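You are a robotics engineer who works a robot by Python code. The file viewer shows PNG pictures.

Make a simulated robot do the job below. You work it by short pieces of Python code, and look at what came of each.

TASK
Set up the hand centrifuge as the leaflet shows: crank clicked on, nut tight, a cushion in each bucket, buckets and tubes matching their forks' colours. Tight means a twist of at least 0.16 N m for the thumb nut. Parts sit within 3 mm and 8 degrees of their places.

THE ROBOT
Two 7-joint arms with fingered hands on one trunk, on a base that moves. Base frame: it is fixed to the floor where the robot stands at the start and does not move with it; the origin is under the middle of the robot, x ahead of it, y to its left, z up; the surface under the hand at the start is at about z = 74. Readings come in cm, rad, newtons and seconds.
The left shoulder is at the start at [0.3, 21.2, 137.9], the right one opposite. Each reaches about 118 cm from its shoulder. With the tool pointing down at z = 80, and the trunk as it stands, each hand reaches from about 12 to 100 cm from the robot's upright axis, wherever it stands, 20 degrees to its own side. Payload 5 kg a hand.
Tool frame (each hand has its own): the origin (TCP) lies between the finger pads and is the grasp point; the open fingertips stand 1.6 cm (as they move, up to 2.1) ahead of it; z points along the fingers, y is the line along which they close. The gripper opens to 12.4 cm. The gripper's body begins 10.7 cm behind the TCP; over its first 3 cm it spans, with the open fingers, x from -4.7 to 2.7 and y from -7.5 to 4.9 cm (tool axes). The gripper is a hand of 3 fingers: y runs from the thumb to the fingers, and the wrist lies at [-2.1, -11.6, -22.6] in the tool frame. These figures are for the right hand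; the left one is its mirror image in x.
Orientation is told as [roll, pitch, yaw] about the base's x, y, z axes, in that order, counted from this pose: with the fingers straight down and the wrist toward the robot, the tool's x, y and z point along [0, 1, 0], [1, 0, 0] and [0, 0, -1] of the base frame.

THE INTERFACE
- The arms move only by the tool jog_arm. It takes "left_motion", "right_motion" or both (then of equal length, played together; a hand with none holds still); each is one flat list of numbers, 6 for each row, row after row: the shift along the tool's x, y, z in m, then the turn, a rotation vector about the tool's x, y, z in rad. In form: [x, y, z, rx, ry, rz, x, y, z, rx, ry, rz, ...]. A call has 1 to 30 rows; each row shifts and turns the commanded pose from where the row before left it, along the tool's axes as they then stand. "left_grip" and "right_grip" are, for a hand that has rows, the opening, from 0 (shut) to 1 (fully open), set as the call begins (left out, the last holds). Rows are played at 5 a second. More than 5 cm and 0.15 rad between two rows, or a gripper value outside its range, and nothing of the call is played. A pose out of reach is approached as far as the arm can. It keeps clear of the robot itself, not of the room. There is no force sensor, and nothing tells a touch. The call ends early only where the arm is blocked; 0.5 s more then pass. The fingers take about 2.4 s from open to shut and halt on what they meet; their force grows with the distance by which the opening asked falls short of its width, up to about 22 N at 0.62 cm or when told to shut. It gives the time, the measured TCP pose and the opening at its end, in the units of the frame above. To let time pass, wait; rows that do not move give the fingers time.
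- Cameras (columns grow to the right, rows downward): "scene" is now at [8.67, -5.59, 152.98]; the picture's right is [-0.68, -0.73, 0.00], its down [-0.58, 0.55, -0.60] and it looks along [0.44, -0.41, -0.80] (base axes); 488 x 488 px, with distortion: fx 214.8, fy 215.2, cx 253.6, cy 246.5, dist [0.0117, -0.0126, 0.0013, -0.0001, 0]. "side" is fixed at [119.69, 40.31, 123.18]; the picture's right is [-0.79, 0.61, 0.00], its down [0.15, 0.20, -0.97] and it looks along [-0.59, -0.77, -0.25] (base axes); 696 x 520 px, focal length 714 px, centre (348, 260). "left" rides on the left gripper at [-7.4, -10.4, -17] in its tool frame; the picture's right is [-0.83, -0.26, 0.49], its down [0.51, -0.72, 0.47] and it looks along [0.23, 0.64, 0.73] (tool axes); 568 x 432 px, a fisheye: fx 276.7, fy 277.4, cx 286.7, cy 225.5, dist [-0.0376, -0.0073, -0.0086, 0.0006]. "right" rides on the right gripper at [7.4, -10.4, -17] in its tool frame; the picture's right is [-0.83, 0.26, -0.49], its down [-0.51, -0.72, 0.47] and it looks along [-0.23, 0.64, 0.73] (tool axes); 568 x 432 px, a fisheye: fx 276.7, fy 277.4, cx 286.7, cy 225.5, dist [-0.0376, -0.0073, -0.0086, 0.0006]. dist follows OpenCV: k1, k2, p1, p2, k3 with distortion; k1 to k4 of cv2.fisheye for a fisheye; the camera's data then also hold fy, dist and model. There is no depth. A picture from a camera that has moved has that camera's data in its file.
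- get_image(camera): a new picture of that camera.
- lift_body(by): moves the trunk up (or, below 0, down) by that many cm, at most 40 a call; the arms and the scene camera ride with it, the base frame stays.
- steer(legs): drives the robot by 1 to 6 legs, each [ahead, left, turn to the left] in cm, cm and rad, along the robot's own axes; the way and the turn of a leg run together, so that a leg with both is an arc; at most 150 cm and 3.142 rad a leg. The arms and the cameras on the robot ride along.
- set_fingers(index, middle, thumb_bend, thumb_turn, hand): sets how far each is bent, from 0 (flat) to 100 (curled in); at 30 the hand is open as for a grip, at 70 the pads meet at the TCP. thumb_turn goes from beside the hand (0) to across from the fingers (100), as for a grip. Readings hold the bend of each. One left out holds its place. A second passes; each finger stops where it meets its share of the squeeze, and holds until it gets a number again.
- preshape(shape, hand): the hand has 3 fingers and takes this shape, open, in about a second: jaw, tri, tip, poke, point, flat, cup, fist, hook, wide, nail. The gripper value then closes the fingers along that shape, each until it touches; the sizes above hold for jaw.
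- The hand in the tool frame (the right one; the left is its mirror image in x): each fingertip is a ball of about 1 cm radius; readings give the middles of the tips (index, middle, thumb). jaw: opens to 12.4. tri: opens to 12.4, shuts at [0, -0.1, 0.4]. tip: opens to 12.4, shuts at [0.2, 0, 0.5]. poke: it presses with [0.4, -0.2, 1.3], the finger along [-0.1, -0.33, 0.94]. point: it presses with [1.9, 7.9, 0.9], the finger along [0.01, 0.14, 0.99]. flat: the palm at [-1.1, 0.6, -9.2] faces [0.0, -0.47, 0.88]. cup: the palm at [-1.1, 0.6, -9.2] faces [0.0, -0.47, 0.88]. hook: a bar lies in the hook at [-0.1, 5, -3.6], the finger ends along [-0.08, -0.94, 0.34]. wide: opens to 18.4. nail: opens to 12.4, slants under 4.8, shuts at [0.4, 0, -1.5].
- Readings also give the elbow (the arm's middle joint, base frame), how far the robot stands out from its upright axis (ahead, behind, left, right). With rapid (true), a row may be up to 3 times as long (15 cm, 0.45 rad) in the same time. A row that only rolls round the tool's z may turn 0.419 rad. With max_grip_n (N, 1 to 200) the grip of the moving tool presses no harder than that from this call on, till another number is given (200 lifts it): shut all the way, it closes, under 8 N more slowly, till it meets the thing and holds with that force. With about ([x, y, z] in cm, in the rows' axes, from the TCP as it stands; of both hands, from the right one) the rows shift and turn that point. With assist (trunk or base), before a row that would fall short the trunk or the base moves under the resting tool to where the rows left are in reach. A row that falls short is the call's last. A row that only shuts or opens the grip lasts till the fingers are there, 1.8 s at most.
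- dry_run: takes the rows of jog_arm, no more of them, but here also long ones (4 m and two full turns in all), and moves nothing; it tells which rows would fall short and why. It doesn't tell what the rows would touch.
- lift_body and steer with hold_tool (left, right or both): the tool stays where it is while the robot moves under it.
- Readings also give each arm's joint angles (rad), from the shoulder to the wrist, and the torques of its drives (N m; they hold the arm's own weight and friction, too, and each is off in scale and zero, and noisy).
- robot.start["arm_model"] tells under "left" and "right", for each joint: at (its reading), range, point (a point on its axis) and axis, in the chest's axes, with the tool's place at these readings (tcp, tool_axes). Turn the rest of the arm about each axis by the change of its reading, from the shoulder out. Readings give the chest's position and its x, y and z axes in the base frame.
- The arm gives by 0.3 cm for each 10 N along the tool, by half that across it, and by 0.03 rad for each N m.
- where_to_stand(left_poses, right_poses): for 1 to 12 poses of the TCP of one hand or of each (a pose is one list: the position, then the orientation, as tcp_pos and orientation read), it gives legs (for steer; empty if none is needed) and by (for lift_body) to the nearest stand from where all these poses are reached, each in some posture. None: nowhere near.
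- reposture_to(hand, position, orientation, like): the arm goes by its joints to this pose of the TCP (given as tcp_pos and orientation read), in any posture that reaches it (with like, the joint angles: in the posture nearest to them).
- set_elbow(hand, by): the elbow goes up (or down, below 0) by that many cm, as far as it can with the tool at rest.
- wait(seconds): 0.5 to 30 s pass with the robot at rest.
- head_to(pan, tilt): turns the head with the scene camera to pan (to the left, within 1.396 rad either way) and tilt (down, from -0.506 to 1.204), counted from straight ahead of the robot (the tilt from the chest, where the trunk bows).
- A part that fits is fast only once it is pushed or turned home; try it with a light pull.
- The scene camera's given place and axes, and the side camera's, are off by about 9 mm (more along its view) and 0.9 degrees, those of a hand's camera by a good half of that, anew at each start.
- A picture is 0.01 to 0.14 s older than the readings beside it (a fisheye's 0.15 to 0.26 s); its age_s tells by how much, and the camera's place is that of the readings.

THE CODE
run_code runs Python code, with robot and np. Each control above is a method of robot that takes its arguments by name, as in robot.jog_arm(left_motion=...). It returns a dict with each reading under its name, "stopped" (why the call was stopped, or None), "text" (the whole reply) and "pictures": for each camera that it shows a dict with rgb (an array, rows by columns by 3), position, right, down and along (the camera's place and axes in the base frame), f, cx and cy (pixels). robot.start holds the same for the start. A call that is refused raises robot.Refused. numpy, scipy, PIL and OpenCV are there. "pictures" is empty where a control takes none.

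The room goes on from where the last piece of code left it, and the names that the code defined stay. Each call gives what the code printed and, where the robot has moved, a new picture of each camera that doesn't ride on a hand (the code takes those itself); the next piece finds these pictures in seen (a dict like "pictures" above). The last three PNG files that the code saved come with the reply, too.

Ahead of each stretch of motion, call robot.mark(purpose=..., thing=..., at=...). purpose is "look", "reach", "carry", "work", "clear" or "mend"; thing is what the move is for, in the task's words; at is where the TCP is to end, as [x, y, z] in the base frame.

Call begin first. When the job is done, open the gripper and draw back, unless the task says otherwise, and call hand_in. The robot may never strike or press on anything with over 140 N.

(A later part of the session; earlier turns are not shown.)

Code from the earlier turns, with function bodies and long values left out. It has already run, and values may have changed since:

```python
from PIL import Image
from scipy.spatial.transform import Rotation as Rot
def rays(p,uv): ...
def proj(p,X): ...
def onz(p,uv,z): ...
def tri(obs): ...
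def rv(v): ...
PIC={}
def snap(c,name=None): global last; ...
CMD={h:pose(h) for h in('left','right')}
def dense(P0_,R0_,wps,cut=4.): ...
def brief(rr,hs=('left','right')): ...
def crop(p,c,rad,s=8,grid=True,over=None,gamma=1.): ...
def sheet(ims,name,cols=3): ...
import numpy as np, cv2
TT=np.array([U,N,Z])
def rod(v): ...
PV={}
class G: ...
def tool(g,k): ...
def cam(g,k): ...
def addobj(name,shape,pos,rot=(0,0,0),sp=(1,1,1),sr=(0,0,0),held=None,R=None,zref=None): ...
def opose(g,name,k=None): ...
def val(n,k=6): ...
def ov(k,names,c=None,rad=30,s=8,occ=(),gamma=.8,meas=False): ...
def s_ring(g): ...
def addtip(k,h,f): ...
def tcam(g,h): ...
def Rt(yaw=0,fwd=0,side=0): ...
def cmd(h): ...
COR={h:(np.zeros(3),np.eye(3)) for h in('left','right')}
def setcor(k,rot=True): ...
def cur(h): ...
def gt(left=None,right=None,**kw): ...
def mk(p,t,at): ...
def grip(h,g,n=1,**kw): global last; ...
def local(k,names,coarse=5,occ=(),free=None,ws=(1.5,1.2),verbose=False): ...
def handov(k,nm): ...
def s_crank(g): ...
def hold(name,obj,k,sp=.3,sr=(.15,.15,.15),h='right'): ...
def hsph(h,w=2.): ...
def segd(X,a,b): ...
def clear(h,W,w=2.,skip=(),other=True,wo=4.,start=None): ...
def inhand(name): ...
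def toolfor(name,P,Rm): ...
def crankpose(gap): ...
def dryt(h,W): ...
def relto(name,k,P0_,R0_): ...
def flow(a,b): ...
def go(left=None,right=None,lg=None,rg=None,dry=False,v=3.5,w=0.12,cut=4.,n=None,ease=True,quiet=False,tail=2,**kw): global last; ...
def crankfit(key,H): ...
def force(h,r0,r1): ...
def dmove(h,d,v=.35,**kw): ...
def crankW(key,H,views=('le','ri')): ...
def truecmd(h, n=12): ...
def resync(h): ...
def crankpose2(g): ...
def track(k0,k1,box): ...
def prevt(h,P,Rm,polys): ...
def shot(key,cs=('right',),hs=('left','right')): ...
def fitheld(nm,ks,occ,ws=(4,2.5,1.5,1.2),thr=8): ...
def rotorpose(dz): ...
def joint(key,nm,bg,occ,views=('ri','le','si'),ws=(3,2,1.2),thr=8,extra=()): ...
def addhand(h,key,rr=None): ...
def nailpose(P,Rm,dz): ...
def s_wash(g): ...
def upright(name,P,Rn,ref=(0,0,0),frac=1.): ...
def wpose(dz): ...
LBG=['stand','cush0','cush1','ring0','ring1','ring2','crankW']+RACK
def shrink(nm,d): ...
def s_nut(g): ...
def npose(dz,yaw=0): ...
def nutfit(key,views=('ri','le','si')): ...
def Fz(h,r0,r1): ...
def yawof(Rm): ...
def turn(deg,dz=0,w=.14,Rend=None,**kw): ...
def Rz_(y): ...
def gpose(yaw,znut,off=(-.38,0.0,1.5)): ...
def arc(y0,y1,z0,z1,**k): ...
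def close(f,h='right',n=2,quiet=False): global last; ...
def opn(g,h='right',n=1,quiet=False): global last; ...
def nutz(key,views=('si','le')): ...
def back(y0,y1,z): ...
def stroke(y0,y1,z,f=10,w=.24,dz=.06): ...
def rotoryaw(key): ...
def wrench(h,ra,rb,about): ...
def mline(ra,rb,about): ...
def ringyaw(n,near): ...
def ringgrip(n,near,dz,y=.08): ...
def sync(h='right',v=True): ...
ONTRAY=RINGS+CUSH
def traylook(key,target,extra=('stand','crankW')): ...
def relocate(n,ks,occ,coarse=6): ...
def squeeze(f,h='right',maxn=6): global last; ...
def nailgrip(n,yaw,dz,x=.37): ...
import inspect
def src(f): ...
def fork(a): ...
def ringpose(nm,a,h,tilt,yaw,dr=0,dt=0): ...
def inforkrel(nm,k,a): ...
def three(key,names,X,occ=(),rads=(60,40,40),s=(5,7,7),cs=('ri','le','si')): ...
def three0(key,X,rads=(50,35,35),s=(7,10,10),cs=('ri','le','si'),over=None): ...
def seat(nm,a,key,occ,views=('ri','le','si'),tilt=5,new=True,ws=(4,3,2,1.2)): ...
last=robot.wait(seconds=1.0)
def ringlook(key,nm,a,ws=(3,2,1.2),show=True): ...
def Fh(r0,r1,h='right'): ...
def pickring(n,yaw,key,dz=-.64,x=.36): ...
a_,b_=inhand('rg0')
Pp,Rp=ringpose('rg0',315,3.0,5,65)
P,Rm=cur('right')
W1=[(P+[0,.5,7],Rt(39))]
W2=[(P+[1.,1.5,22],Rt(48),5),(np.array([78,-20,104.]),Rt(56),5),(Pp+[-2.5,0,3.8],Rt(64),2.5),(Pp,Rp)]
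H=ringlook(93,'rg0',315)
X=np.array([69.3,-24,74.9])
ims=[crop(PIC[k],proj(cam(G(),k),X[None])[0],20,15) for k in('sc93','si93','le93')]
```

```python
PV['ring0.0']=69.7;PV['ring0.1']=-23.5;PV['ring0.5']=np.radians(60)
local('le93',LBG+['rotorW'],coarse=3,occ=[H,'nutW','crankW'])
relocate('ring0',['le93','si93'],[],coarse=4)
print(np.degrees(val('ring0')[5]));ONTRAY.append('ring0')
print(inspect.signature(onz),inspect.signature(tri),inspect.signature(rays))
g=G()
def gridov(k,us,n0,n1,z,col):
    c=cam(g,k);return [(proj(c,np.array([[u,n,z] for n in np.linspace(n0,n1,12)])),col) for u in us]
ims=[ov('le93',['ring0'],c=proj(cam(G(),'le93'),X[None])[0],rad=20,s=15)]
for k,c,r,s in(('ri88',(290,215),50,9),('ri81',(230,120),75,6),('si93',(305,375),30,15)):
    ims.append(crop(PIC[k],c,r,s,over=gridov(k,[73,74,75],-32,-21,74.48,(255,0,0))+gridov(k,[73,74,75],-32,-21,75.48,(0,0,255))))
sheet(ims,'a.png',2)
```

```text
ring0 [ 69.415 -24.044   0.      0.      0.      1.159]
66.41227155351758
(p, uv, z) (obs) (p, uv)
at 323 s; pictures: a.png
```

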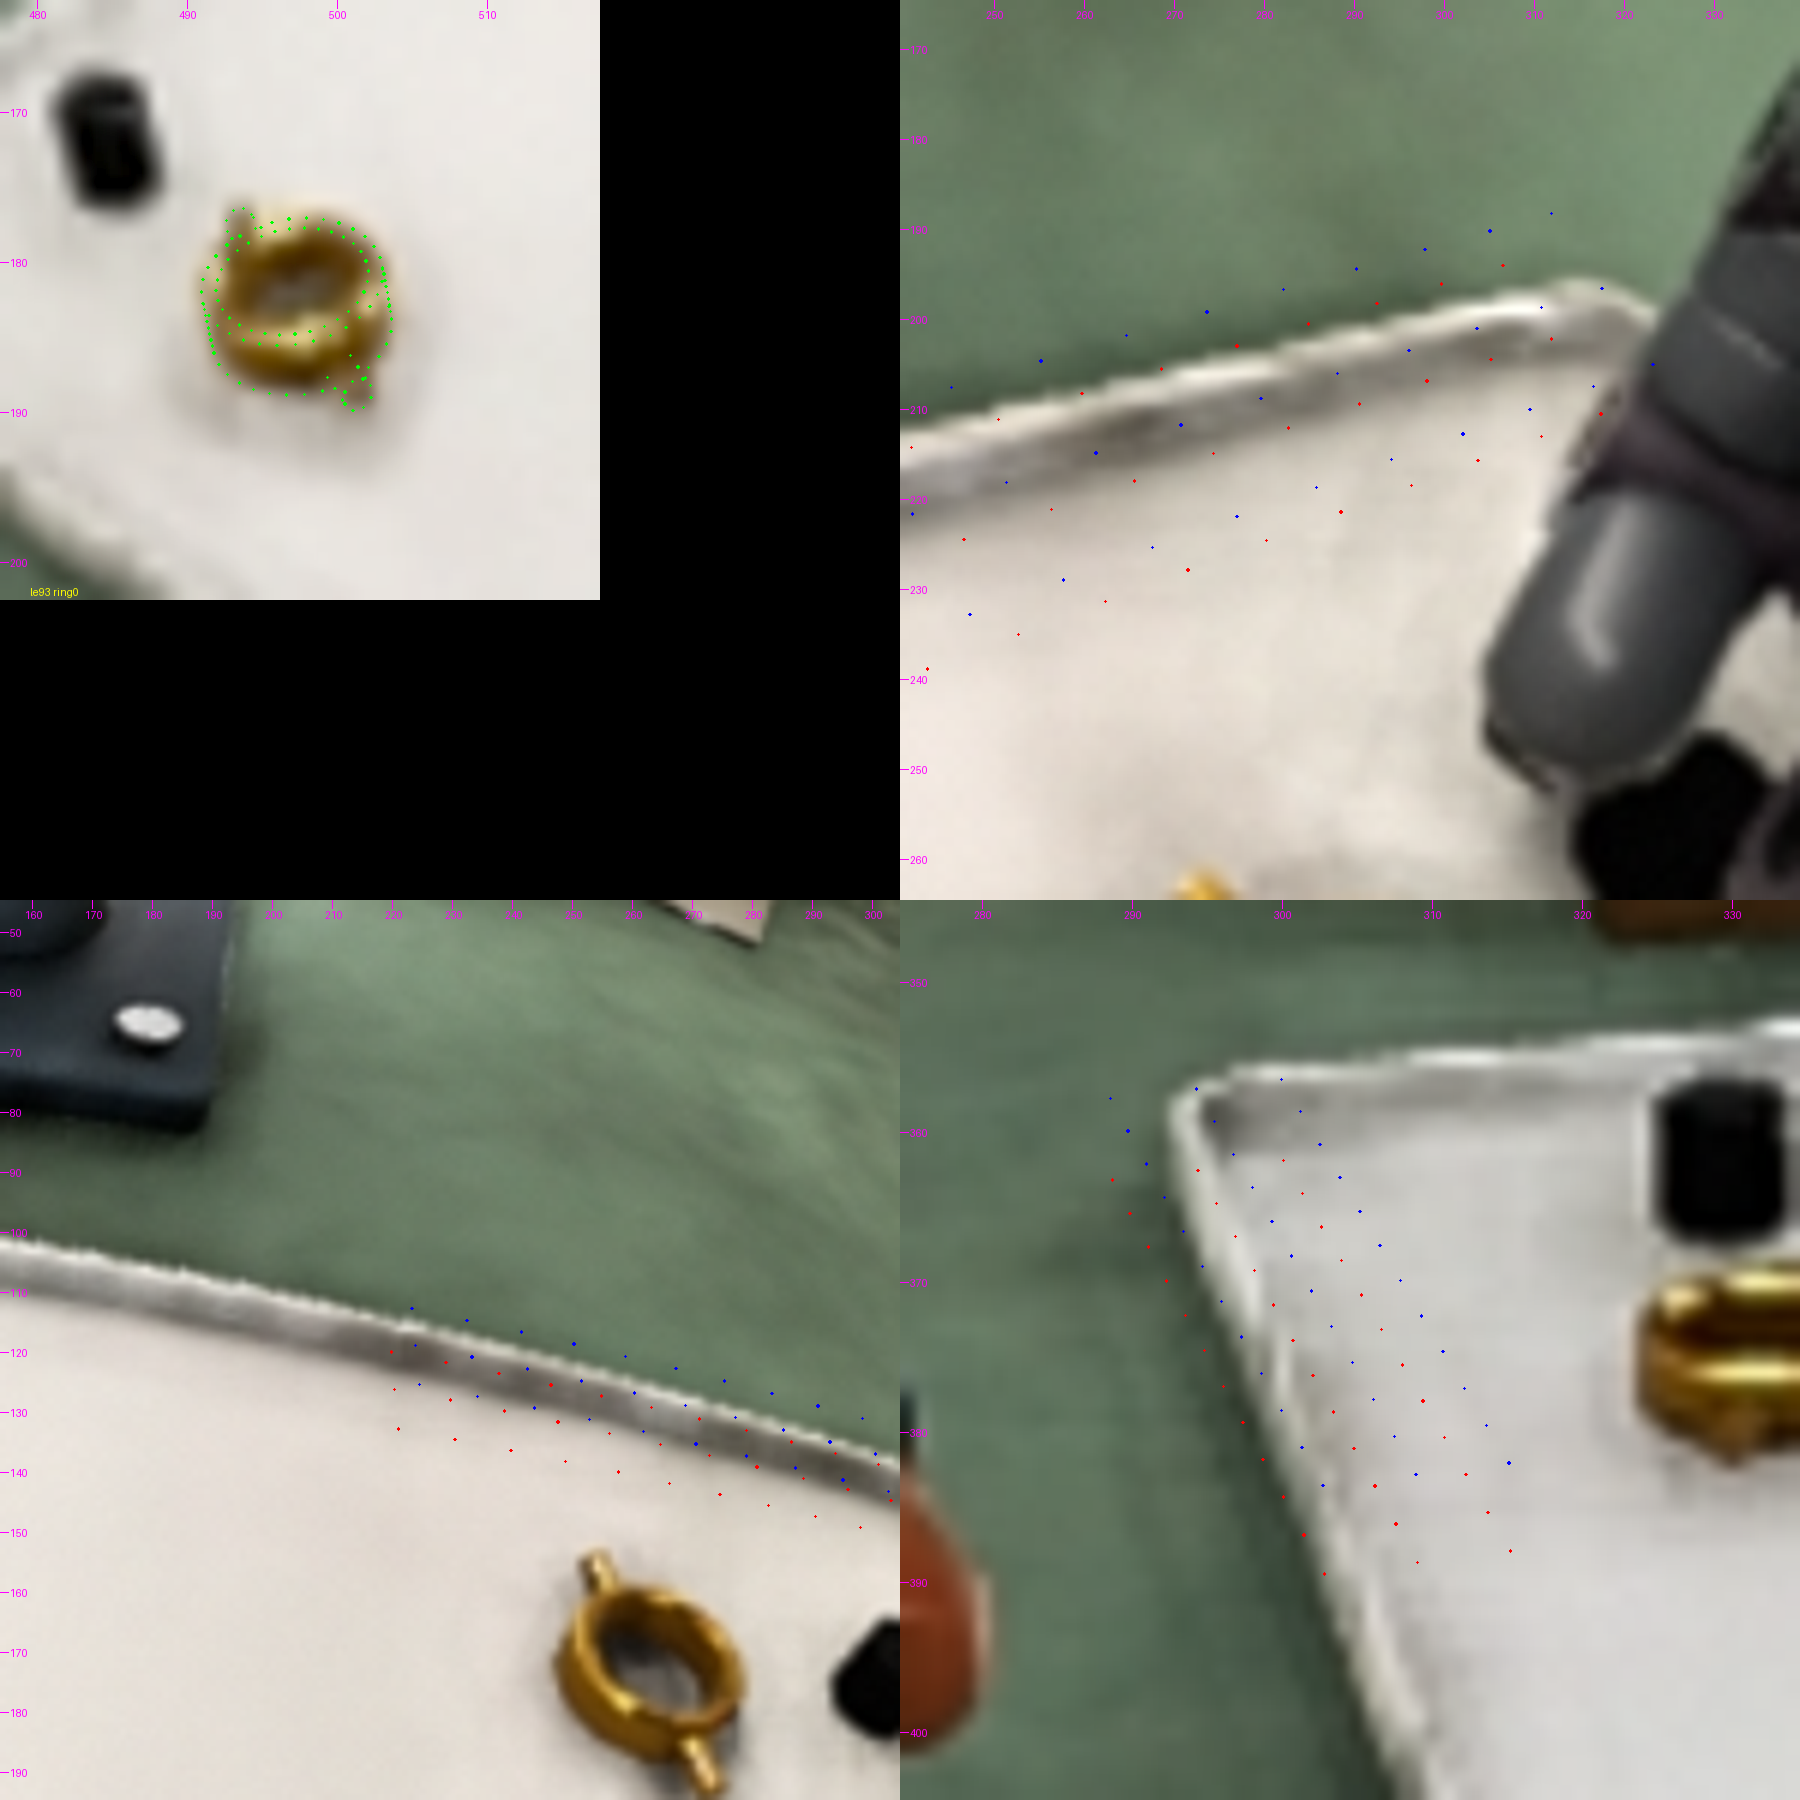

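```python
P,Rm=cur('right')
yw=ringyaw('ring0',60)
Pg,Rg=nailgrip('ring0',yw,1.1,x=.34)
W=[(P+[-1,-1,4.],Rm,2),(np.array([75,-24.5,104]),Rt(65),6),(np.array([69.3,-24.5,90.]),Rt(66)),(Pg+[0,0,4],Rg,2),(Pg,Rg)]
clear('right',W[1:],w=3.9,start=W[0][:2]);gt(right=W,dry=True)
mk('mend','trunnion ring',Pg)
gt(right=W,rg=.30,tail=2,max_grip_n=200)
shot(94)
H=traylook(94,'ring0');relocate('ring0',['ri94'],[H],coarse=3)
g=G();P,Rm=tool(g,'ri94');a,b=opose(g,'ring0','ri94');print(Rm.T@(a-P),np.degrees(val('ring0')[5]))
sheet([ov('ri94',['ring0','cush0'],c=(305,262),rad=75,s=6,occ=[H])],'a.png')
```

```text
{'column': (4.1, 10, [93.0, -18.0, 104.0]), 'rotor': (3.5, 0, [91.0, -19.0, 104.0]), 'table': (-0.4, 10, [69.0, -24.0, 76.0])}
19 every row is in reach
t=327.1 stopped=None
 right un=[ 69.42 -24.48  75.61] err=[ 0.04 -0.1   0.11] rerr=[ 0.002 -0.001 -0.001] w=3.68 bend=[70.0, 93.0, 50.0, 100.0] q=[ 1.26  0.66 -1.78  1.37  1.73 -0.48 -0.67] elb=[ 33.   7. 121.] 
ring0 [ 69.449 -24.063   0.      0.      0.      1.155] T [-0.021  0.087 -0.126  0.004 -0.003 -0.   ]
ring0 [ 69.459 -24.052   0.      0.      0.      1.155]
[ 0.355 -0.084  0.946] 66.18946783953919
at 327 s; pictures: scene, side, a.png
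```

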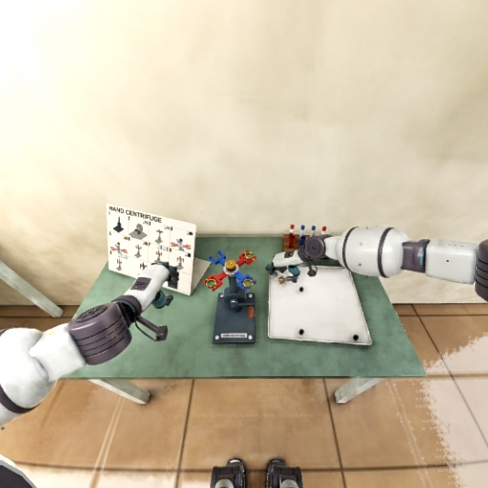

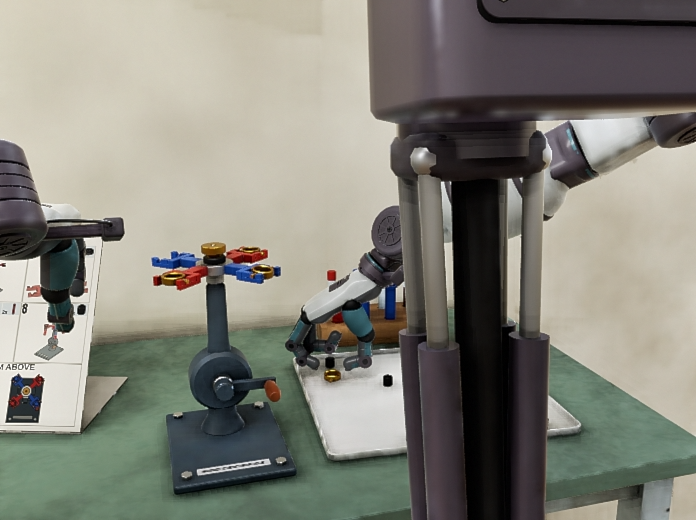

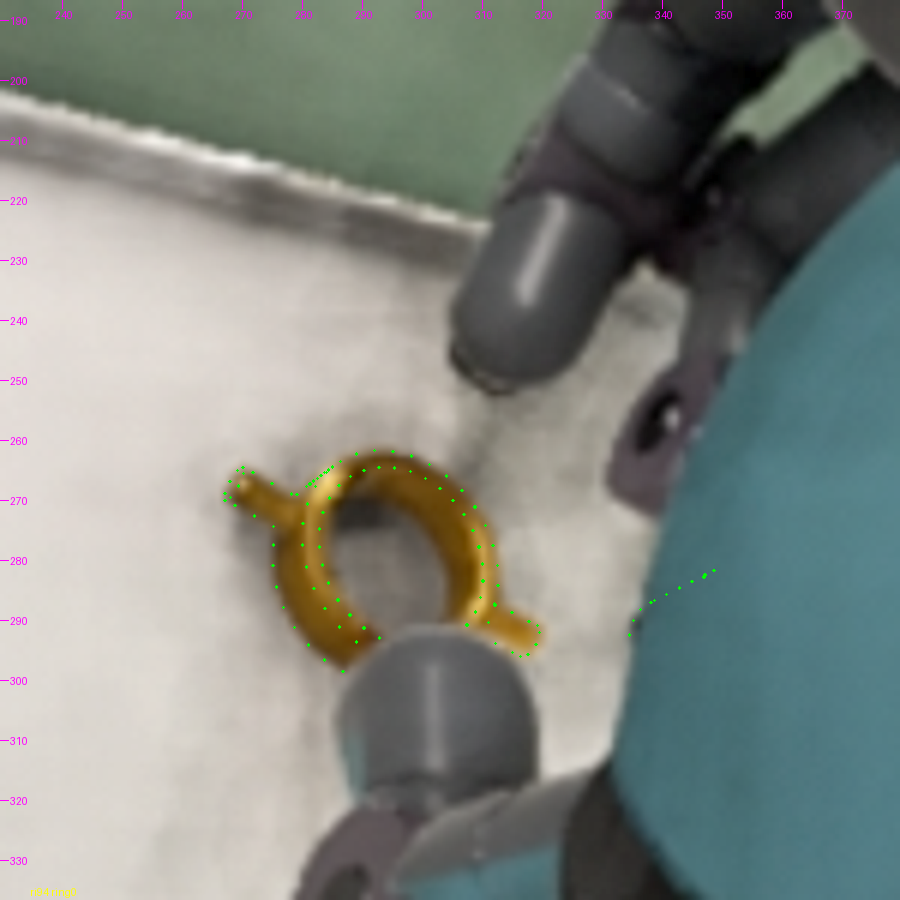

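```python
setcor('ri94')
yw=ringyaw('ring0',60)
Pg,Rg=nailgrip('ring0',yw,-.76,x=.34);Pg=Pg+Rg@[0,.05,0];r0=last
gt(right=[(Pg,Rg)],v=.6,tail=2);print(Fh(r0,last).round(1),last['right_fingertips'])
shot(95,('right','side'))
H=traylook(95,'ring0')
g=G();P,Rm=tool(g,'ri95');a,b=opose(g,'ring0','ri95');print(Rm.T@(a-P),Rm.T@b)
sheet([crop(PIC['ri82'],(305,262),50,8),crop(PIC['ri95'],(305,262),50,8),crop(PIC['si95'],(325,365),40,10)],'a.png',2)
```

```text
cor right [ 0.025 -0.03  -0.078] [ 0.004 -0.003 -0.001]
t=328.6 stopped=None
 right un=[ 69.53 -24.47  73.95] err=[ 0.1  -0.08  0.16] rerr=[-0.001 -0.004  0.   ] w=3.69 bend=[70.0, 93.0, 50.0, 100.0] q=[ 1.22  0.65 -1.75  1.34  1.75 -0.48 -0.71] elb=[ 33.   7. 120.] 
[ 0.3  0.5 -3.8] [[0.42, 2.79, -1.56], [-1.32, -0.44, -5.65], [0.28, -2.93, -1.6]]
ring0 [ 69.47  -24.051   0.      0.      0.      1.154] T [-0.052  0.082  0.041 -0.     0.004 -0.   ]
[ 0.35  -0.138 -0.49 ] [[ 1.     0.002 -0.007]
 [ 0.002 -1.    -0.001]
 [-0.007  0.001 -1.   ]]
at 329 s; pictures: scene, side, a.png
```

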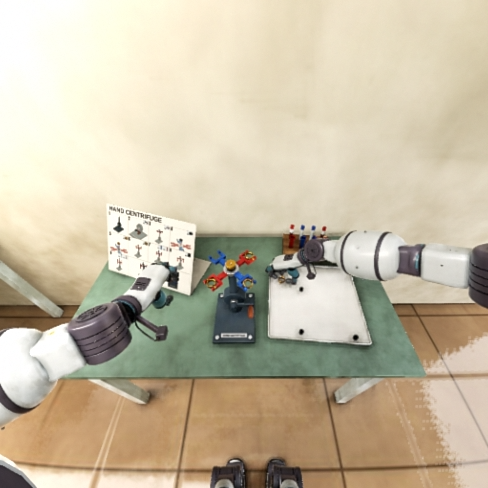

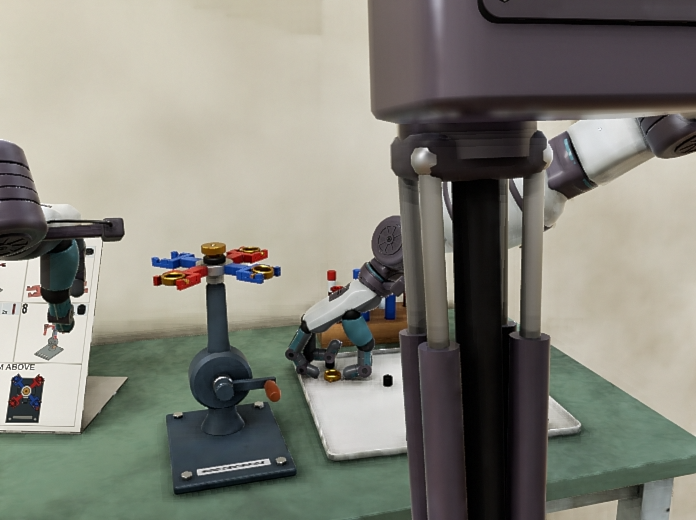

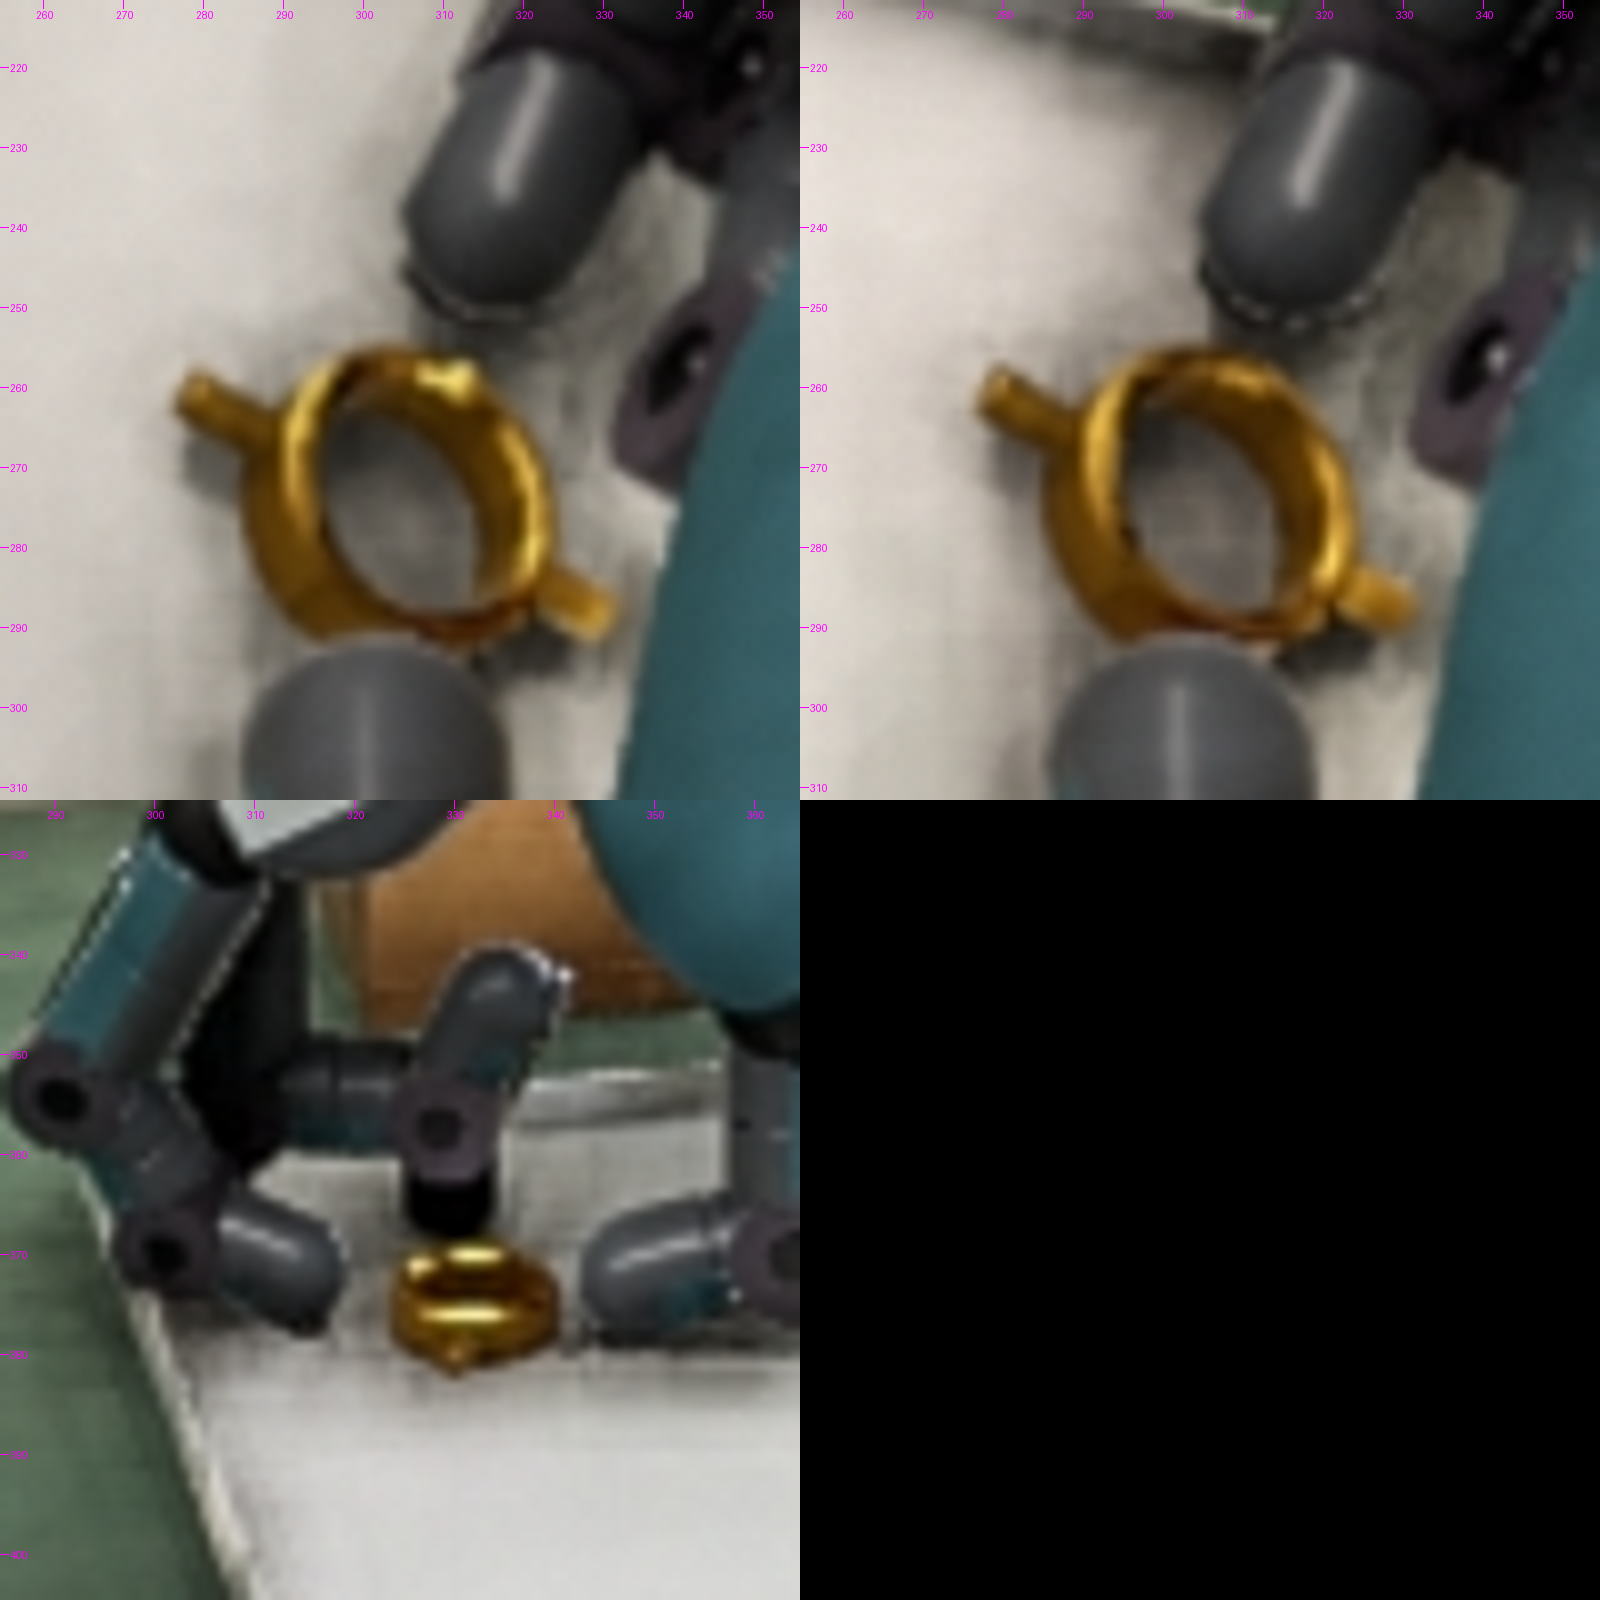

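```python
squeeze(5,maxn=4)
Pq,Rq=opose(G(),'ring0');addobj('rg0',s_ring,[.35,-.13,-.55],sp=(.2,.2,.2),sr=(.1,.08,.1),held='right',R=rod([.02,0,0])@Rg.T@Rq)
ONTRAY.remove('ring0')
mk('carry','trunnion ring',Pg+[0,0,3.2])
gt(right=[(Pg+[0,0,3.2],Rg)],v=.8,tail=2)
shot(96,('right','side'));print(last['right_fingertips'])
sheet([crop(PIC[k],(305,272),40,8) for k in('ri84','ri96')]+[crop(PIC['si96'],(330,352),32,10)],'a.png',3)
```

```text
squeeze [2.38, 2.38] 331.0 [[0.45, 2.09, -1.45], [-1.22, -0.4, -6.92], [0.25, -2.36, -1.72]]
t=332.7 stopped=None
 right un=[ 69.44 -24.41  76.99] err=[ 0.01 -0.02 -0.  ] rerr=[-0.002  0.002  0.001] w=2.27 bend=[72.0, 100.0, 50.0, 100.0] q=[ 1.28  0.68 -1.78  1.4   1.72 -0.49 -0.64] elb=[ 32.   7. 122.] 
[[0.43, 2.06, -1.43], [-1.22, -0.4, -6.92], [0.25, -2.36, -1.72]]
at 333 s; pictures: scene, side, a.png
```

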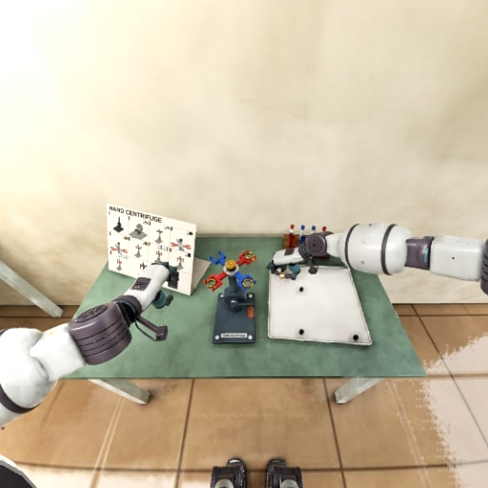

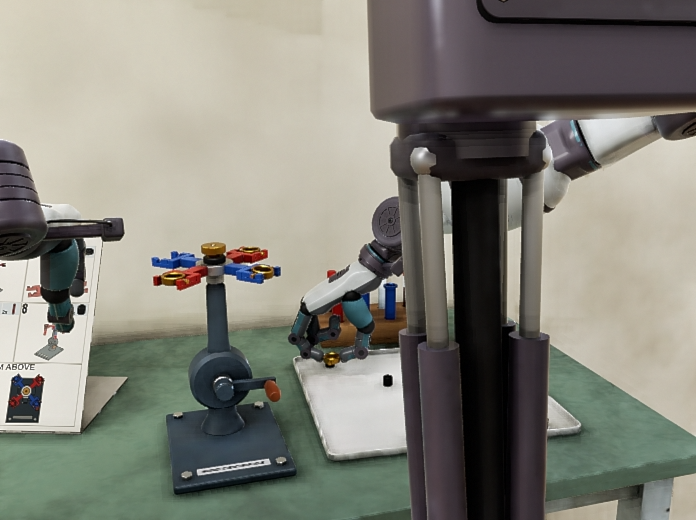

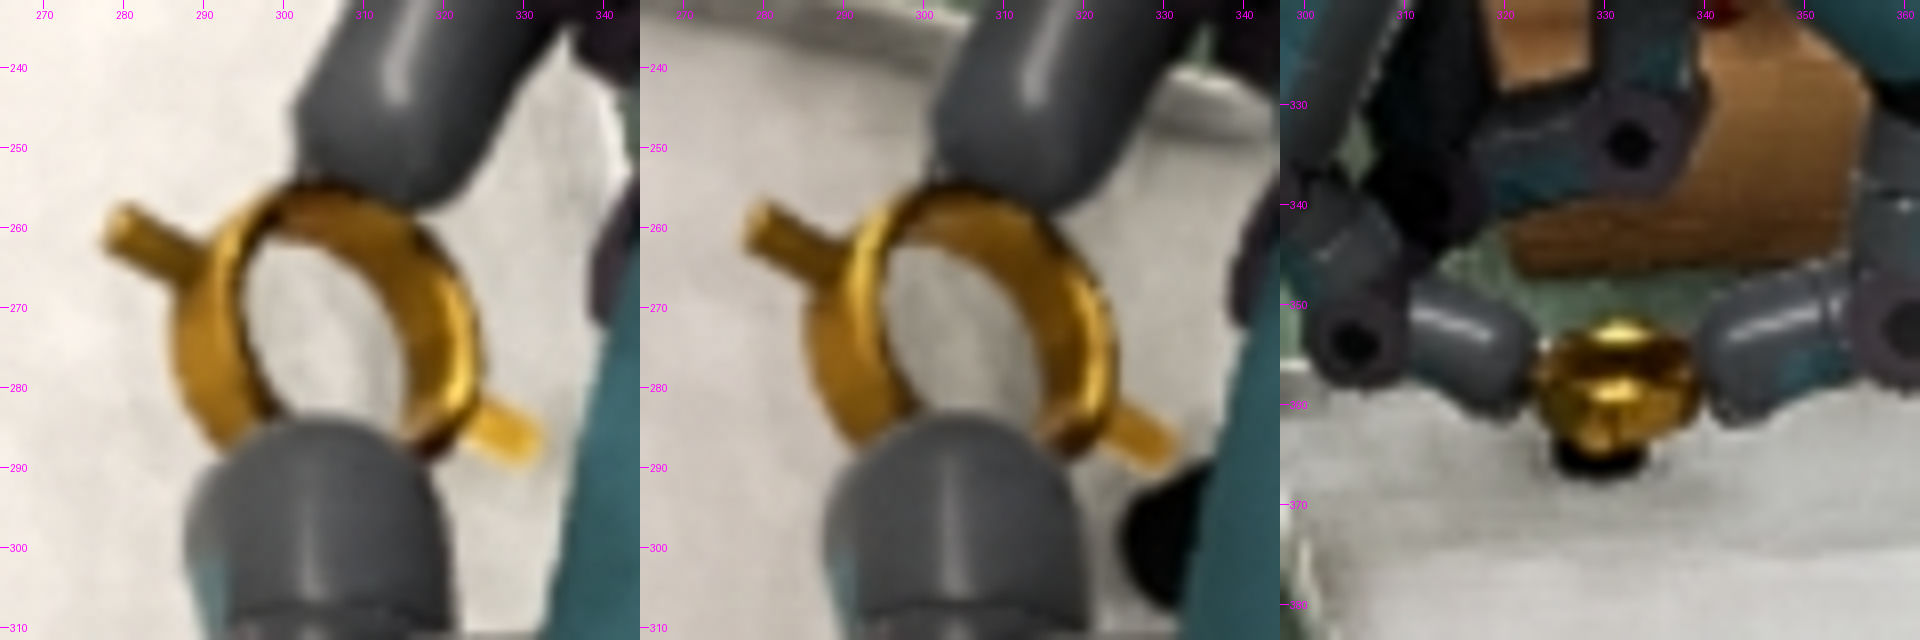

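```python
def glide(W,n=28,h='right',tail=2,go_=True,ramp=.4,**kw):
    "one call, speed rising and falling as a smooth ramp"
    global last
    Wb=[(TT.T@(np.array(w[0],float)-COR[h][0]),TT.T@COR[h][1].T@w[1])+tuple(w[2:]) for w in W]
    d,lerp=dense(CMD[h][0],CMD[h][1],Wb)
    ds=[np.hypot(np.linalg.norm(b[0]-a[0]),25*Rot.from_matrix(a[1].T@b[1]).magnitude()) for a,b in zip(d,d[1:])]
    S=np.r_[0,np.cumsum(ds)];x=(np.arange(n)+.5)/n;vv=np.sin(np.minimum(1,np.minimum(x,1-x)/ramp)*np.pi/2)**1.5;s=np.cumsum(vv)/vv.sum()*S[-1]
    rows=[];P,Rm=CMD[h]
    for q in s:
        i=min(max(np.searchsorted(S,q)-1,0),len(d)-2);Pn,Rn=lerp(d[i],d[i+1],min(1,(q-S[i])/(S[i+1]-S[i]+1e-12)))
        rows.append(np.r_[Rm.T@(Pn-P)/100,Rot.from_matrix(Rm.T@Rn).as_rotvec()]);P,Rm=Pn,Rn
    rows=np.vstack([rows,np.zeros((tail,6))]);mx=(np.linalg.norm(rows[:,:3],axis=1).max()*100,np.linalg.norm(rows[:,3:],axis=1).max())
    m=[float(x) for x in rows.ravel()]
    if not go_: print('max step',np.round(mx,3),robot.dry_run(**{h+'_motion':m})['text'].split('\n')[0]);return
    if 'rg' in kw: kw[h+'_grip']=float(kw.pop('rg'))
    last=robot.jog_arm(**{h+'_motion':m},**kw);CMD[h]=(P,Rm);brief(last,(h,));return last
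C,e,t=fork(315)
Pp,Rp=ringpose('rg0',315,3.0,5,45);print(Pp,Rp)
P,Rm=cur('right')
W=[(P+[0,0,24],Rt(58),6),(np.array([80,-22,104.]),Rt(51),5),(Pp+[-1.5,-1,3.6],Rt(46),2.5),(Pp,Rp)]
clear('right',W,w=2.5);glide(W,go_=False)
```

```text
[ 93.866 -17.246  99.636] [[ 0.71   0.703 -0.048]
 [ 0.704 -0.708  0.045]
 [-0.003 -0.066 -0.998]]
{'column': (2.4, 11, [94.0, -17.0, 100.0]), 'rotor': (-0.7, 10, [94.0, -17.0, 100.0]), 'table': (1.0, 10, [69.0, -24.0, 77.0])}
max step [2.804 0.031] every row is in reach
at 333 s; pictures: scene, side
```

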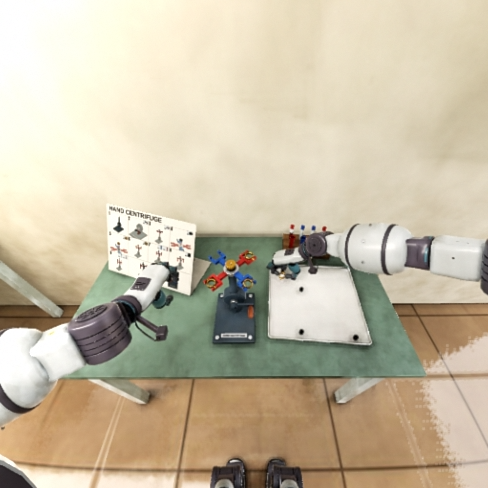

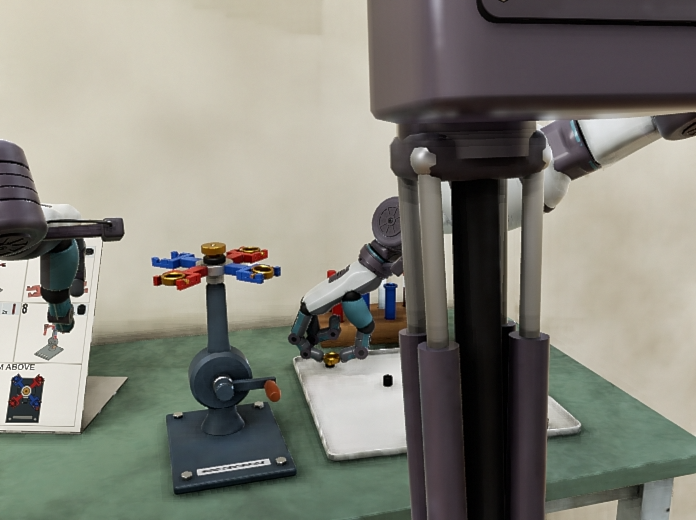

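```python
mk('carry','trunnion ring',Pp)
glide(W)
H=ringlook(97,'rg0',315)
```

```text
t=339.0 stopped=None
 right un=[ 93.82 -17.29  99.71] err=[-0.02 -0.07 -0.  ] rerr=[ 0.    -0.005 -0.005] w=0.00 bend=[76.0, 100.0, 54.0, 100.0] q=[ 1.59  0.42 -1.78  1.83  0.98 -0.92  0.84] elb=[ 43.  -2. 133.] 
rg0 [ 0.411 -0.376 -0.602  0.061  0.066 -0.037] T [ 0.07  -0.001  0.006 -0.002 -0.    -0.001] [('ri', 13, 0.51), ('le', 22, 0.57), ('si', 31, 0.44)]
rg0 pin centre r,t,h [-0.13  0.02  3.09] pin yaw,roll deg [-1.4  3.9] tilt (top outward) 8.3
[ 0.411 -0.376 -0.602] [-0.065  0.081 -0.995] 0.0
at 339 s; pictures: scene, side, a.png
```

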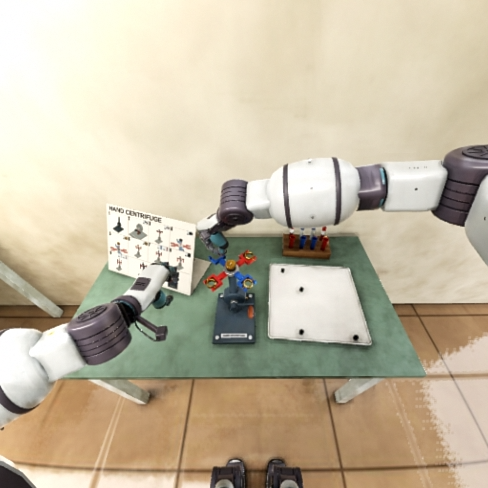

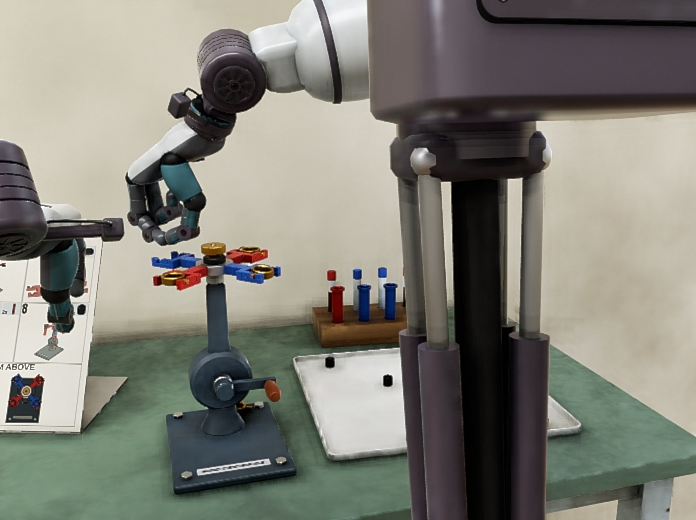

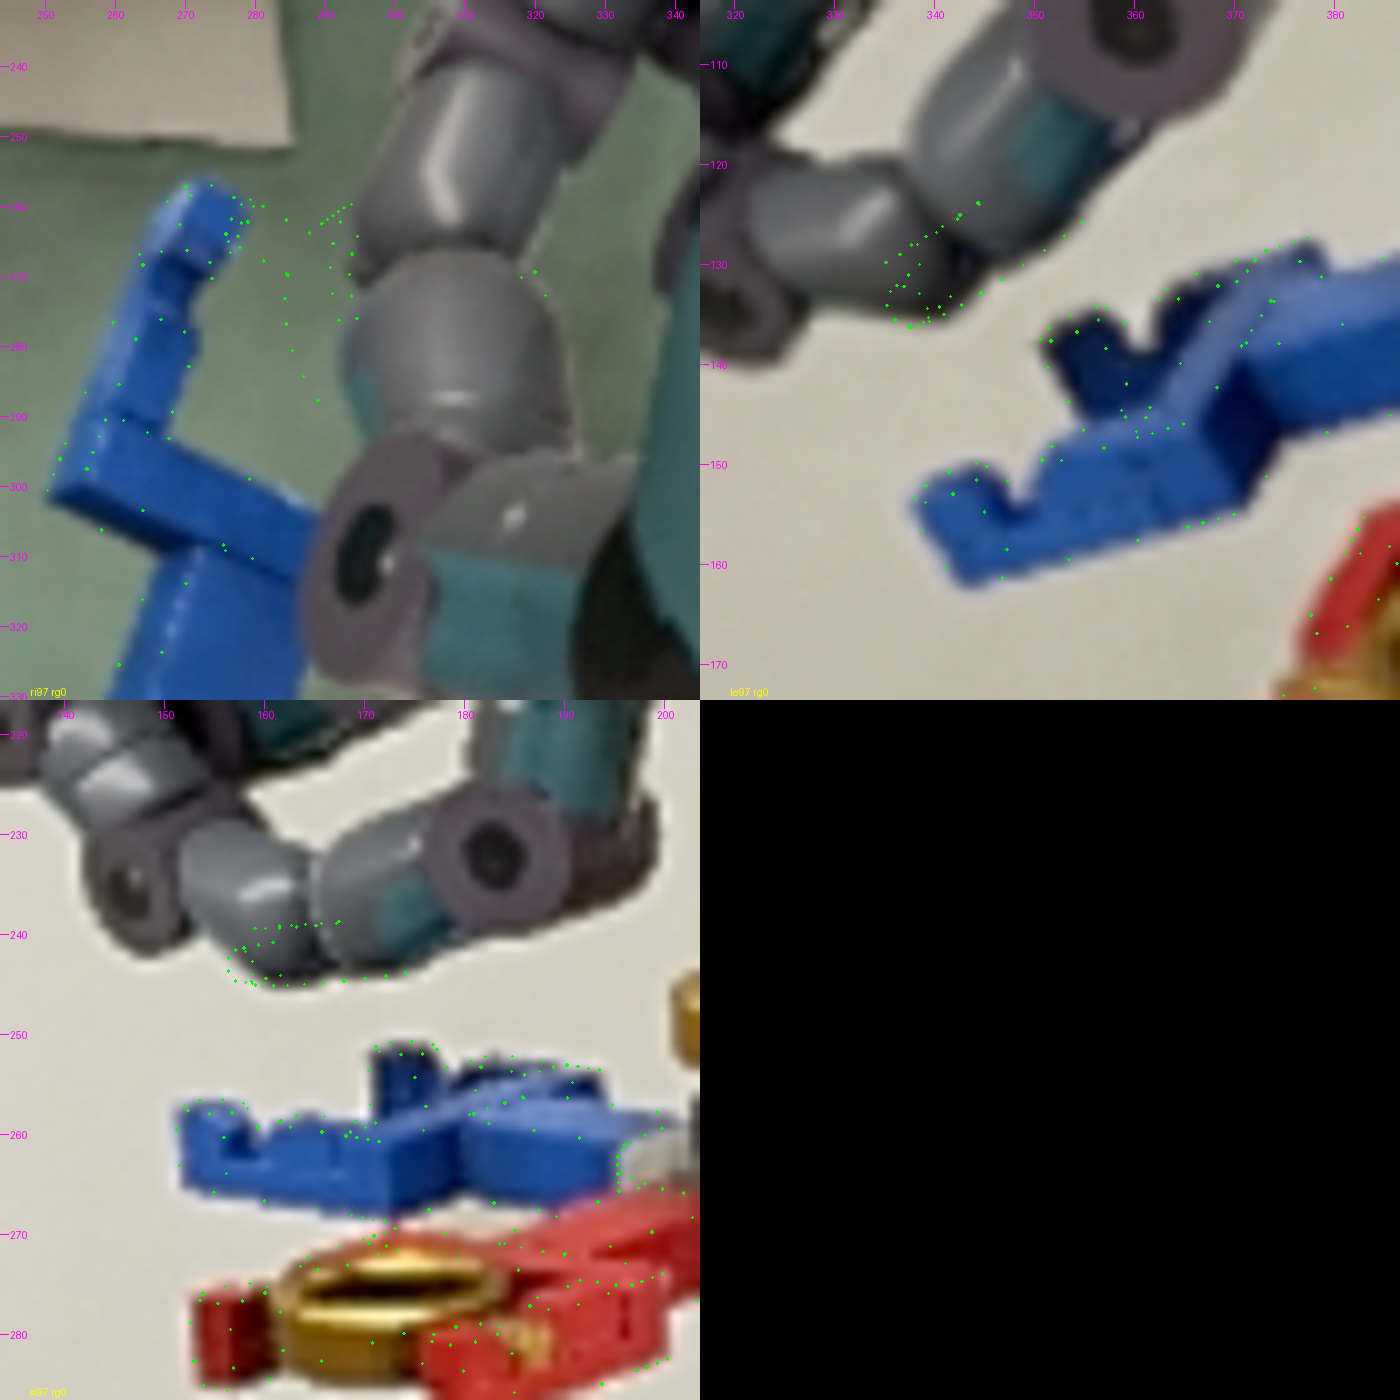

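```python
snap('scene','sc97')
sheet([crop(PIC['si97'],(235,405),45,10),crop(PIC['sc97'],(235,290),45,10),Image.fromarray(PIC['le97']['rgb']).resize((900,684),Image.BICUBIC),Image.fromarray(PIC['ri97']['rgb']).resize((900,684),Image.BICUBIC)],'a.png',2)
```

```text
at 339 s; pictures: a.png
```

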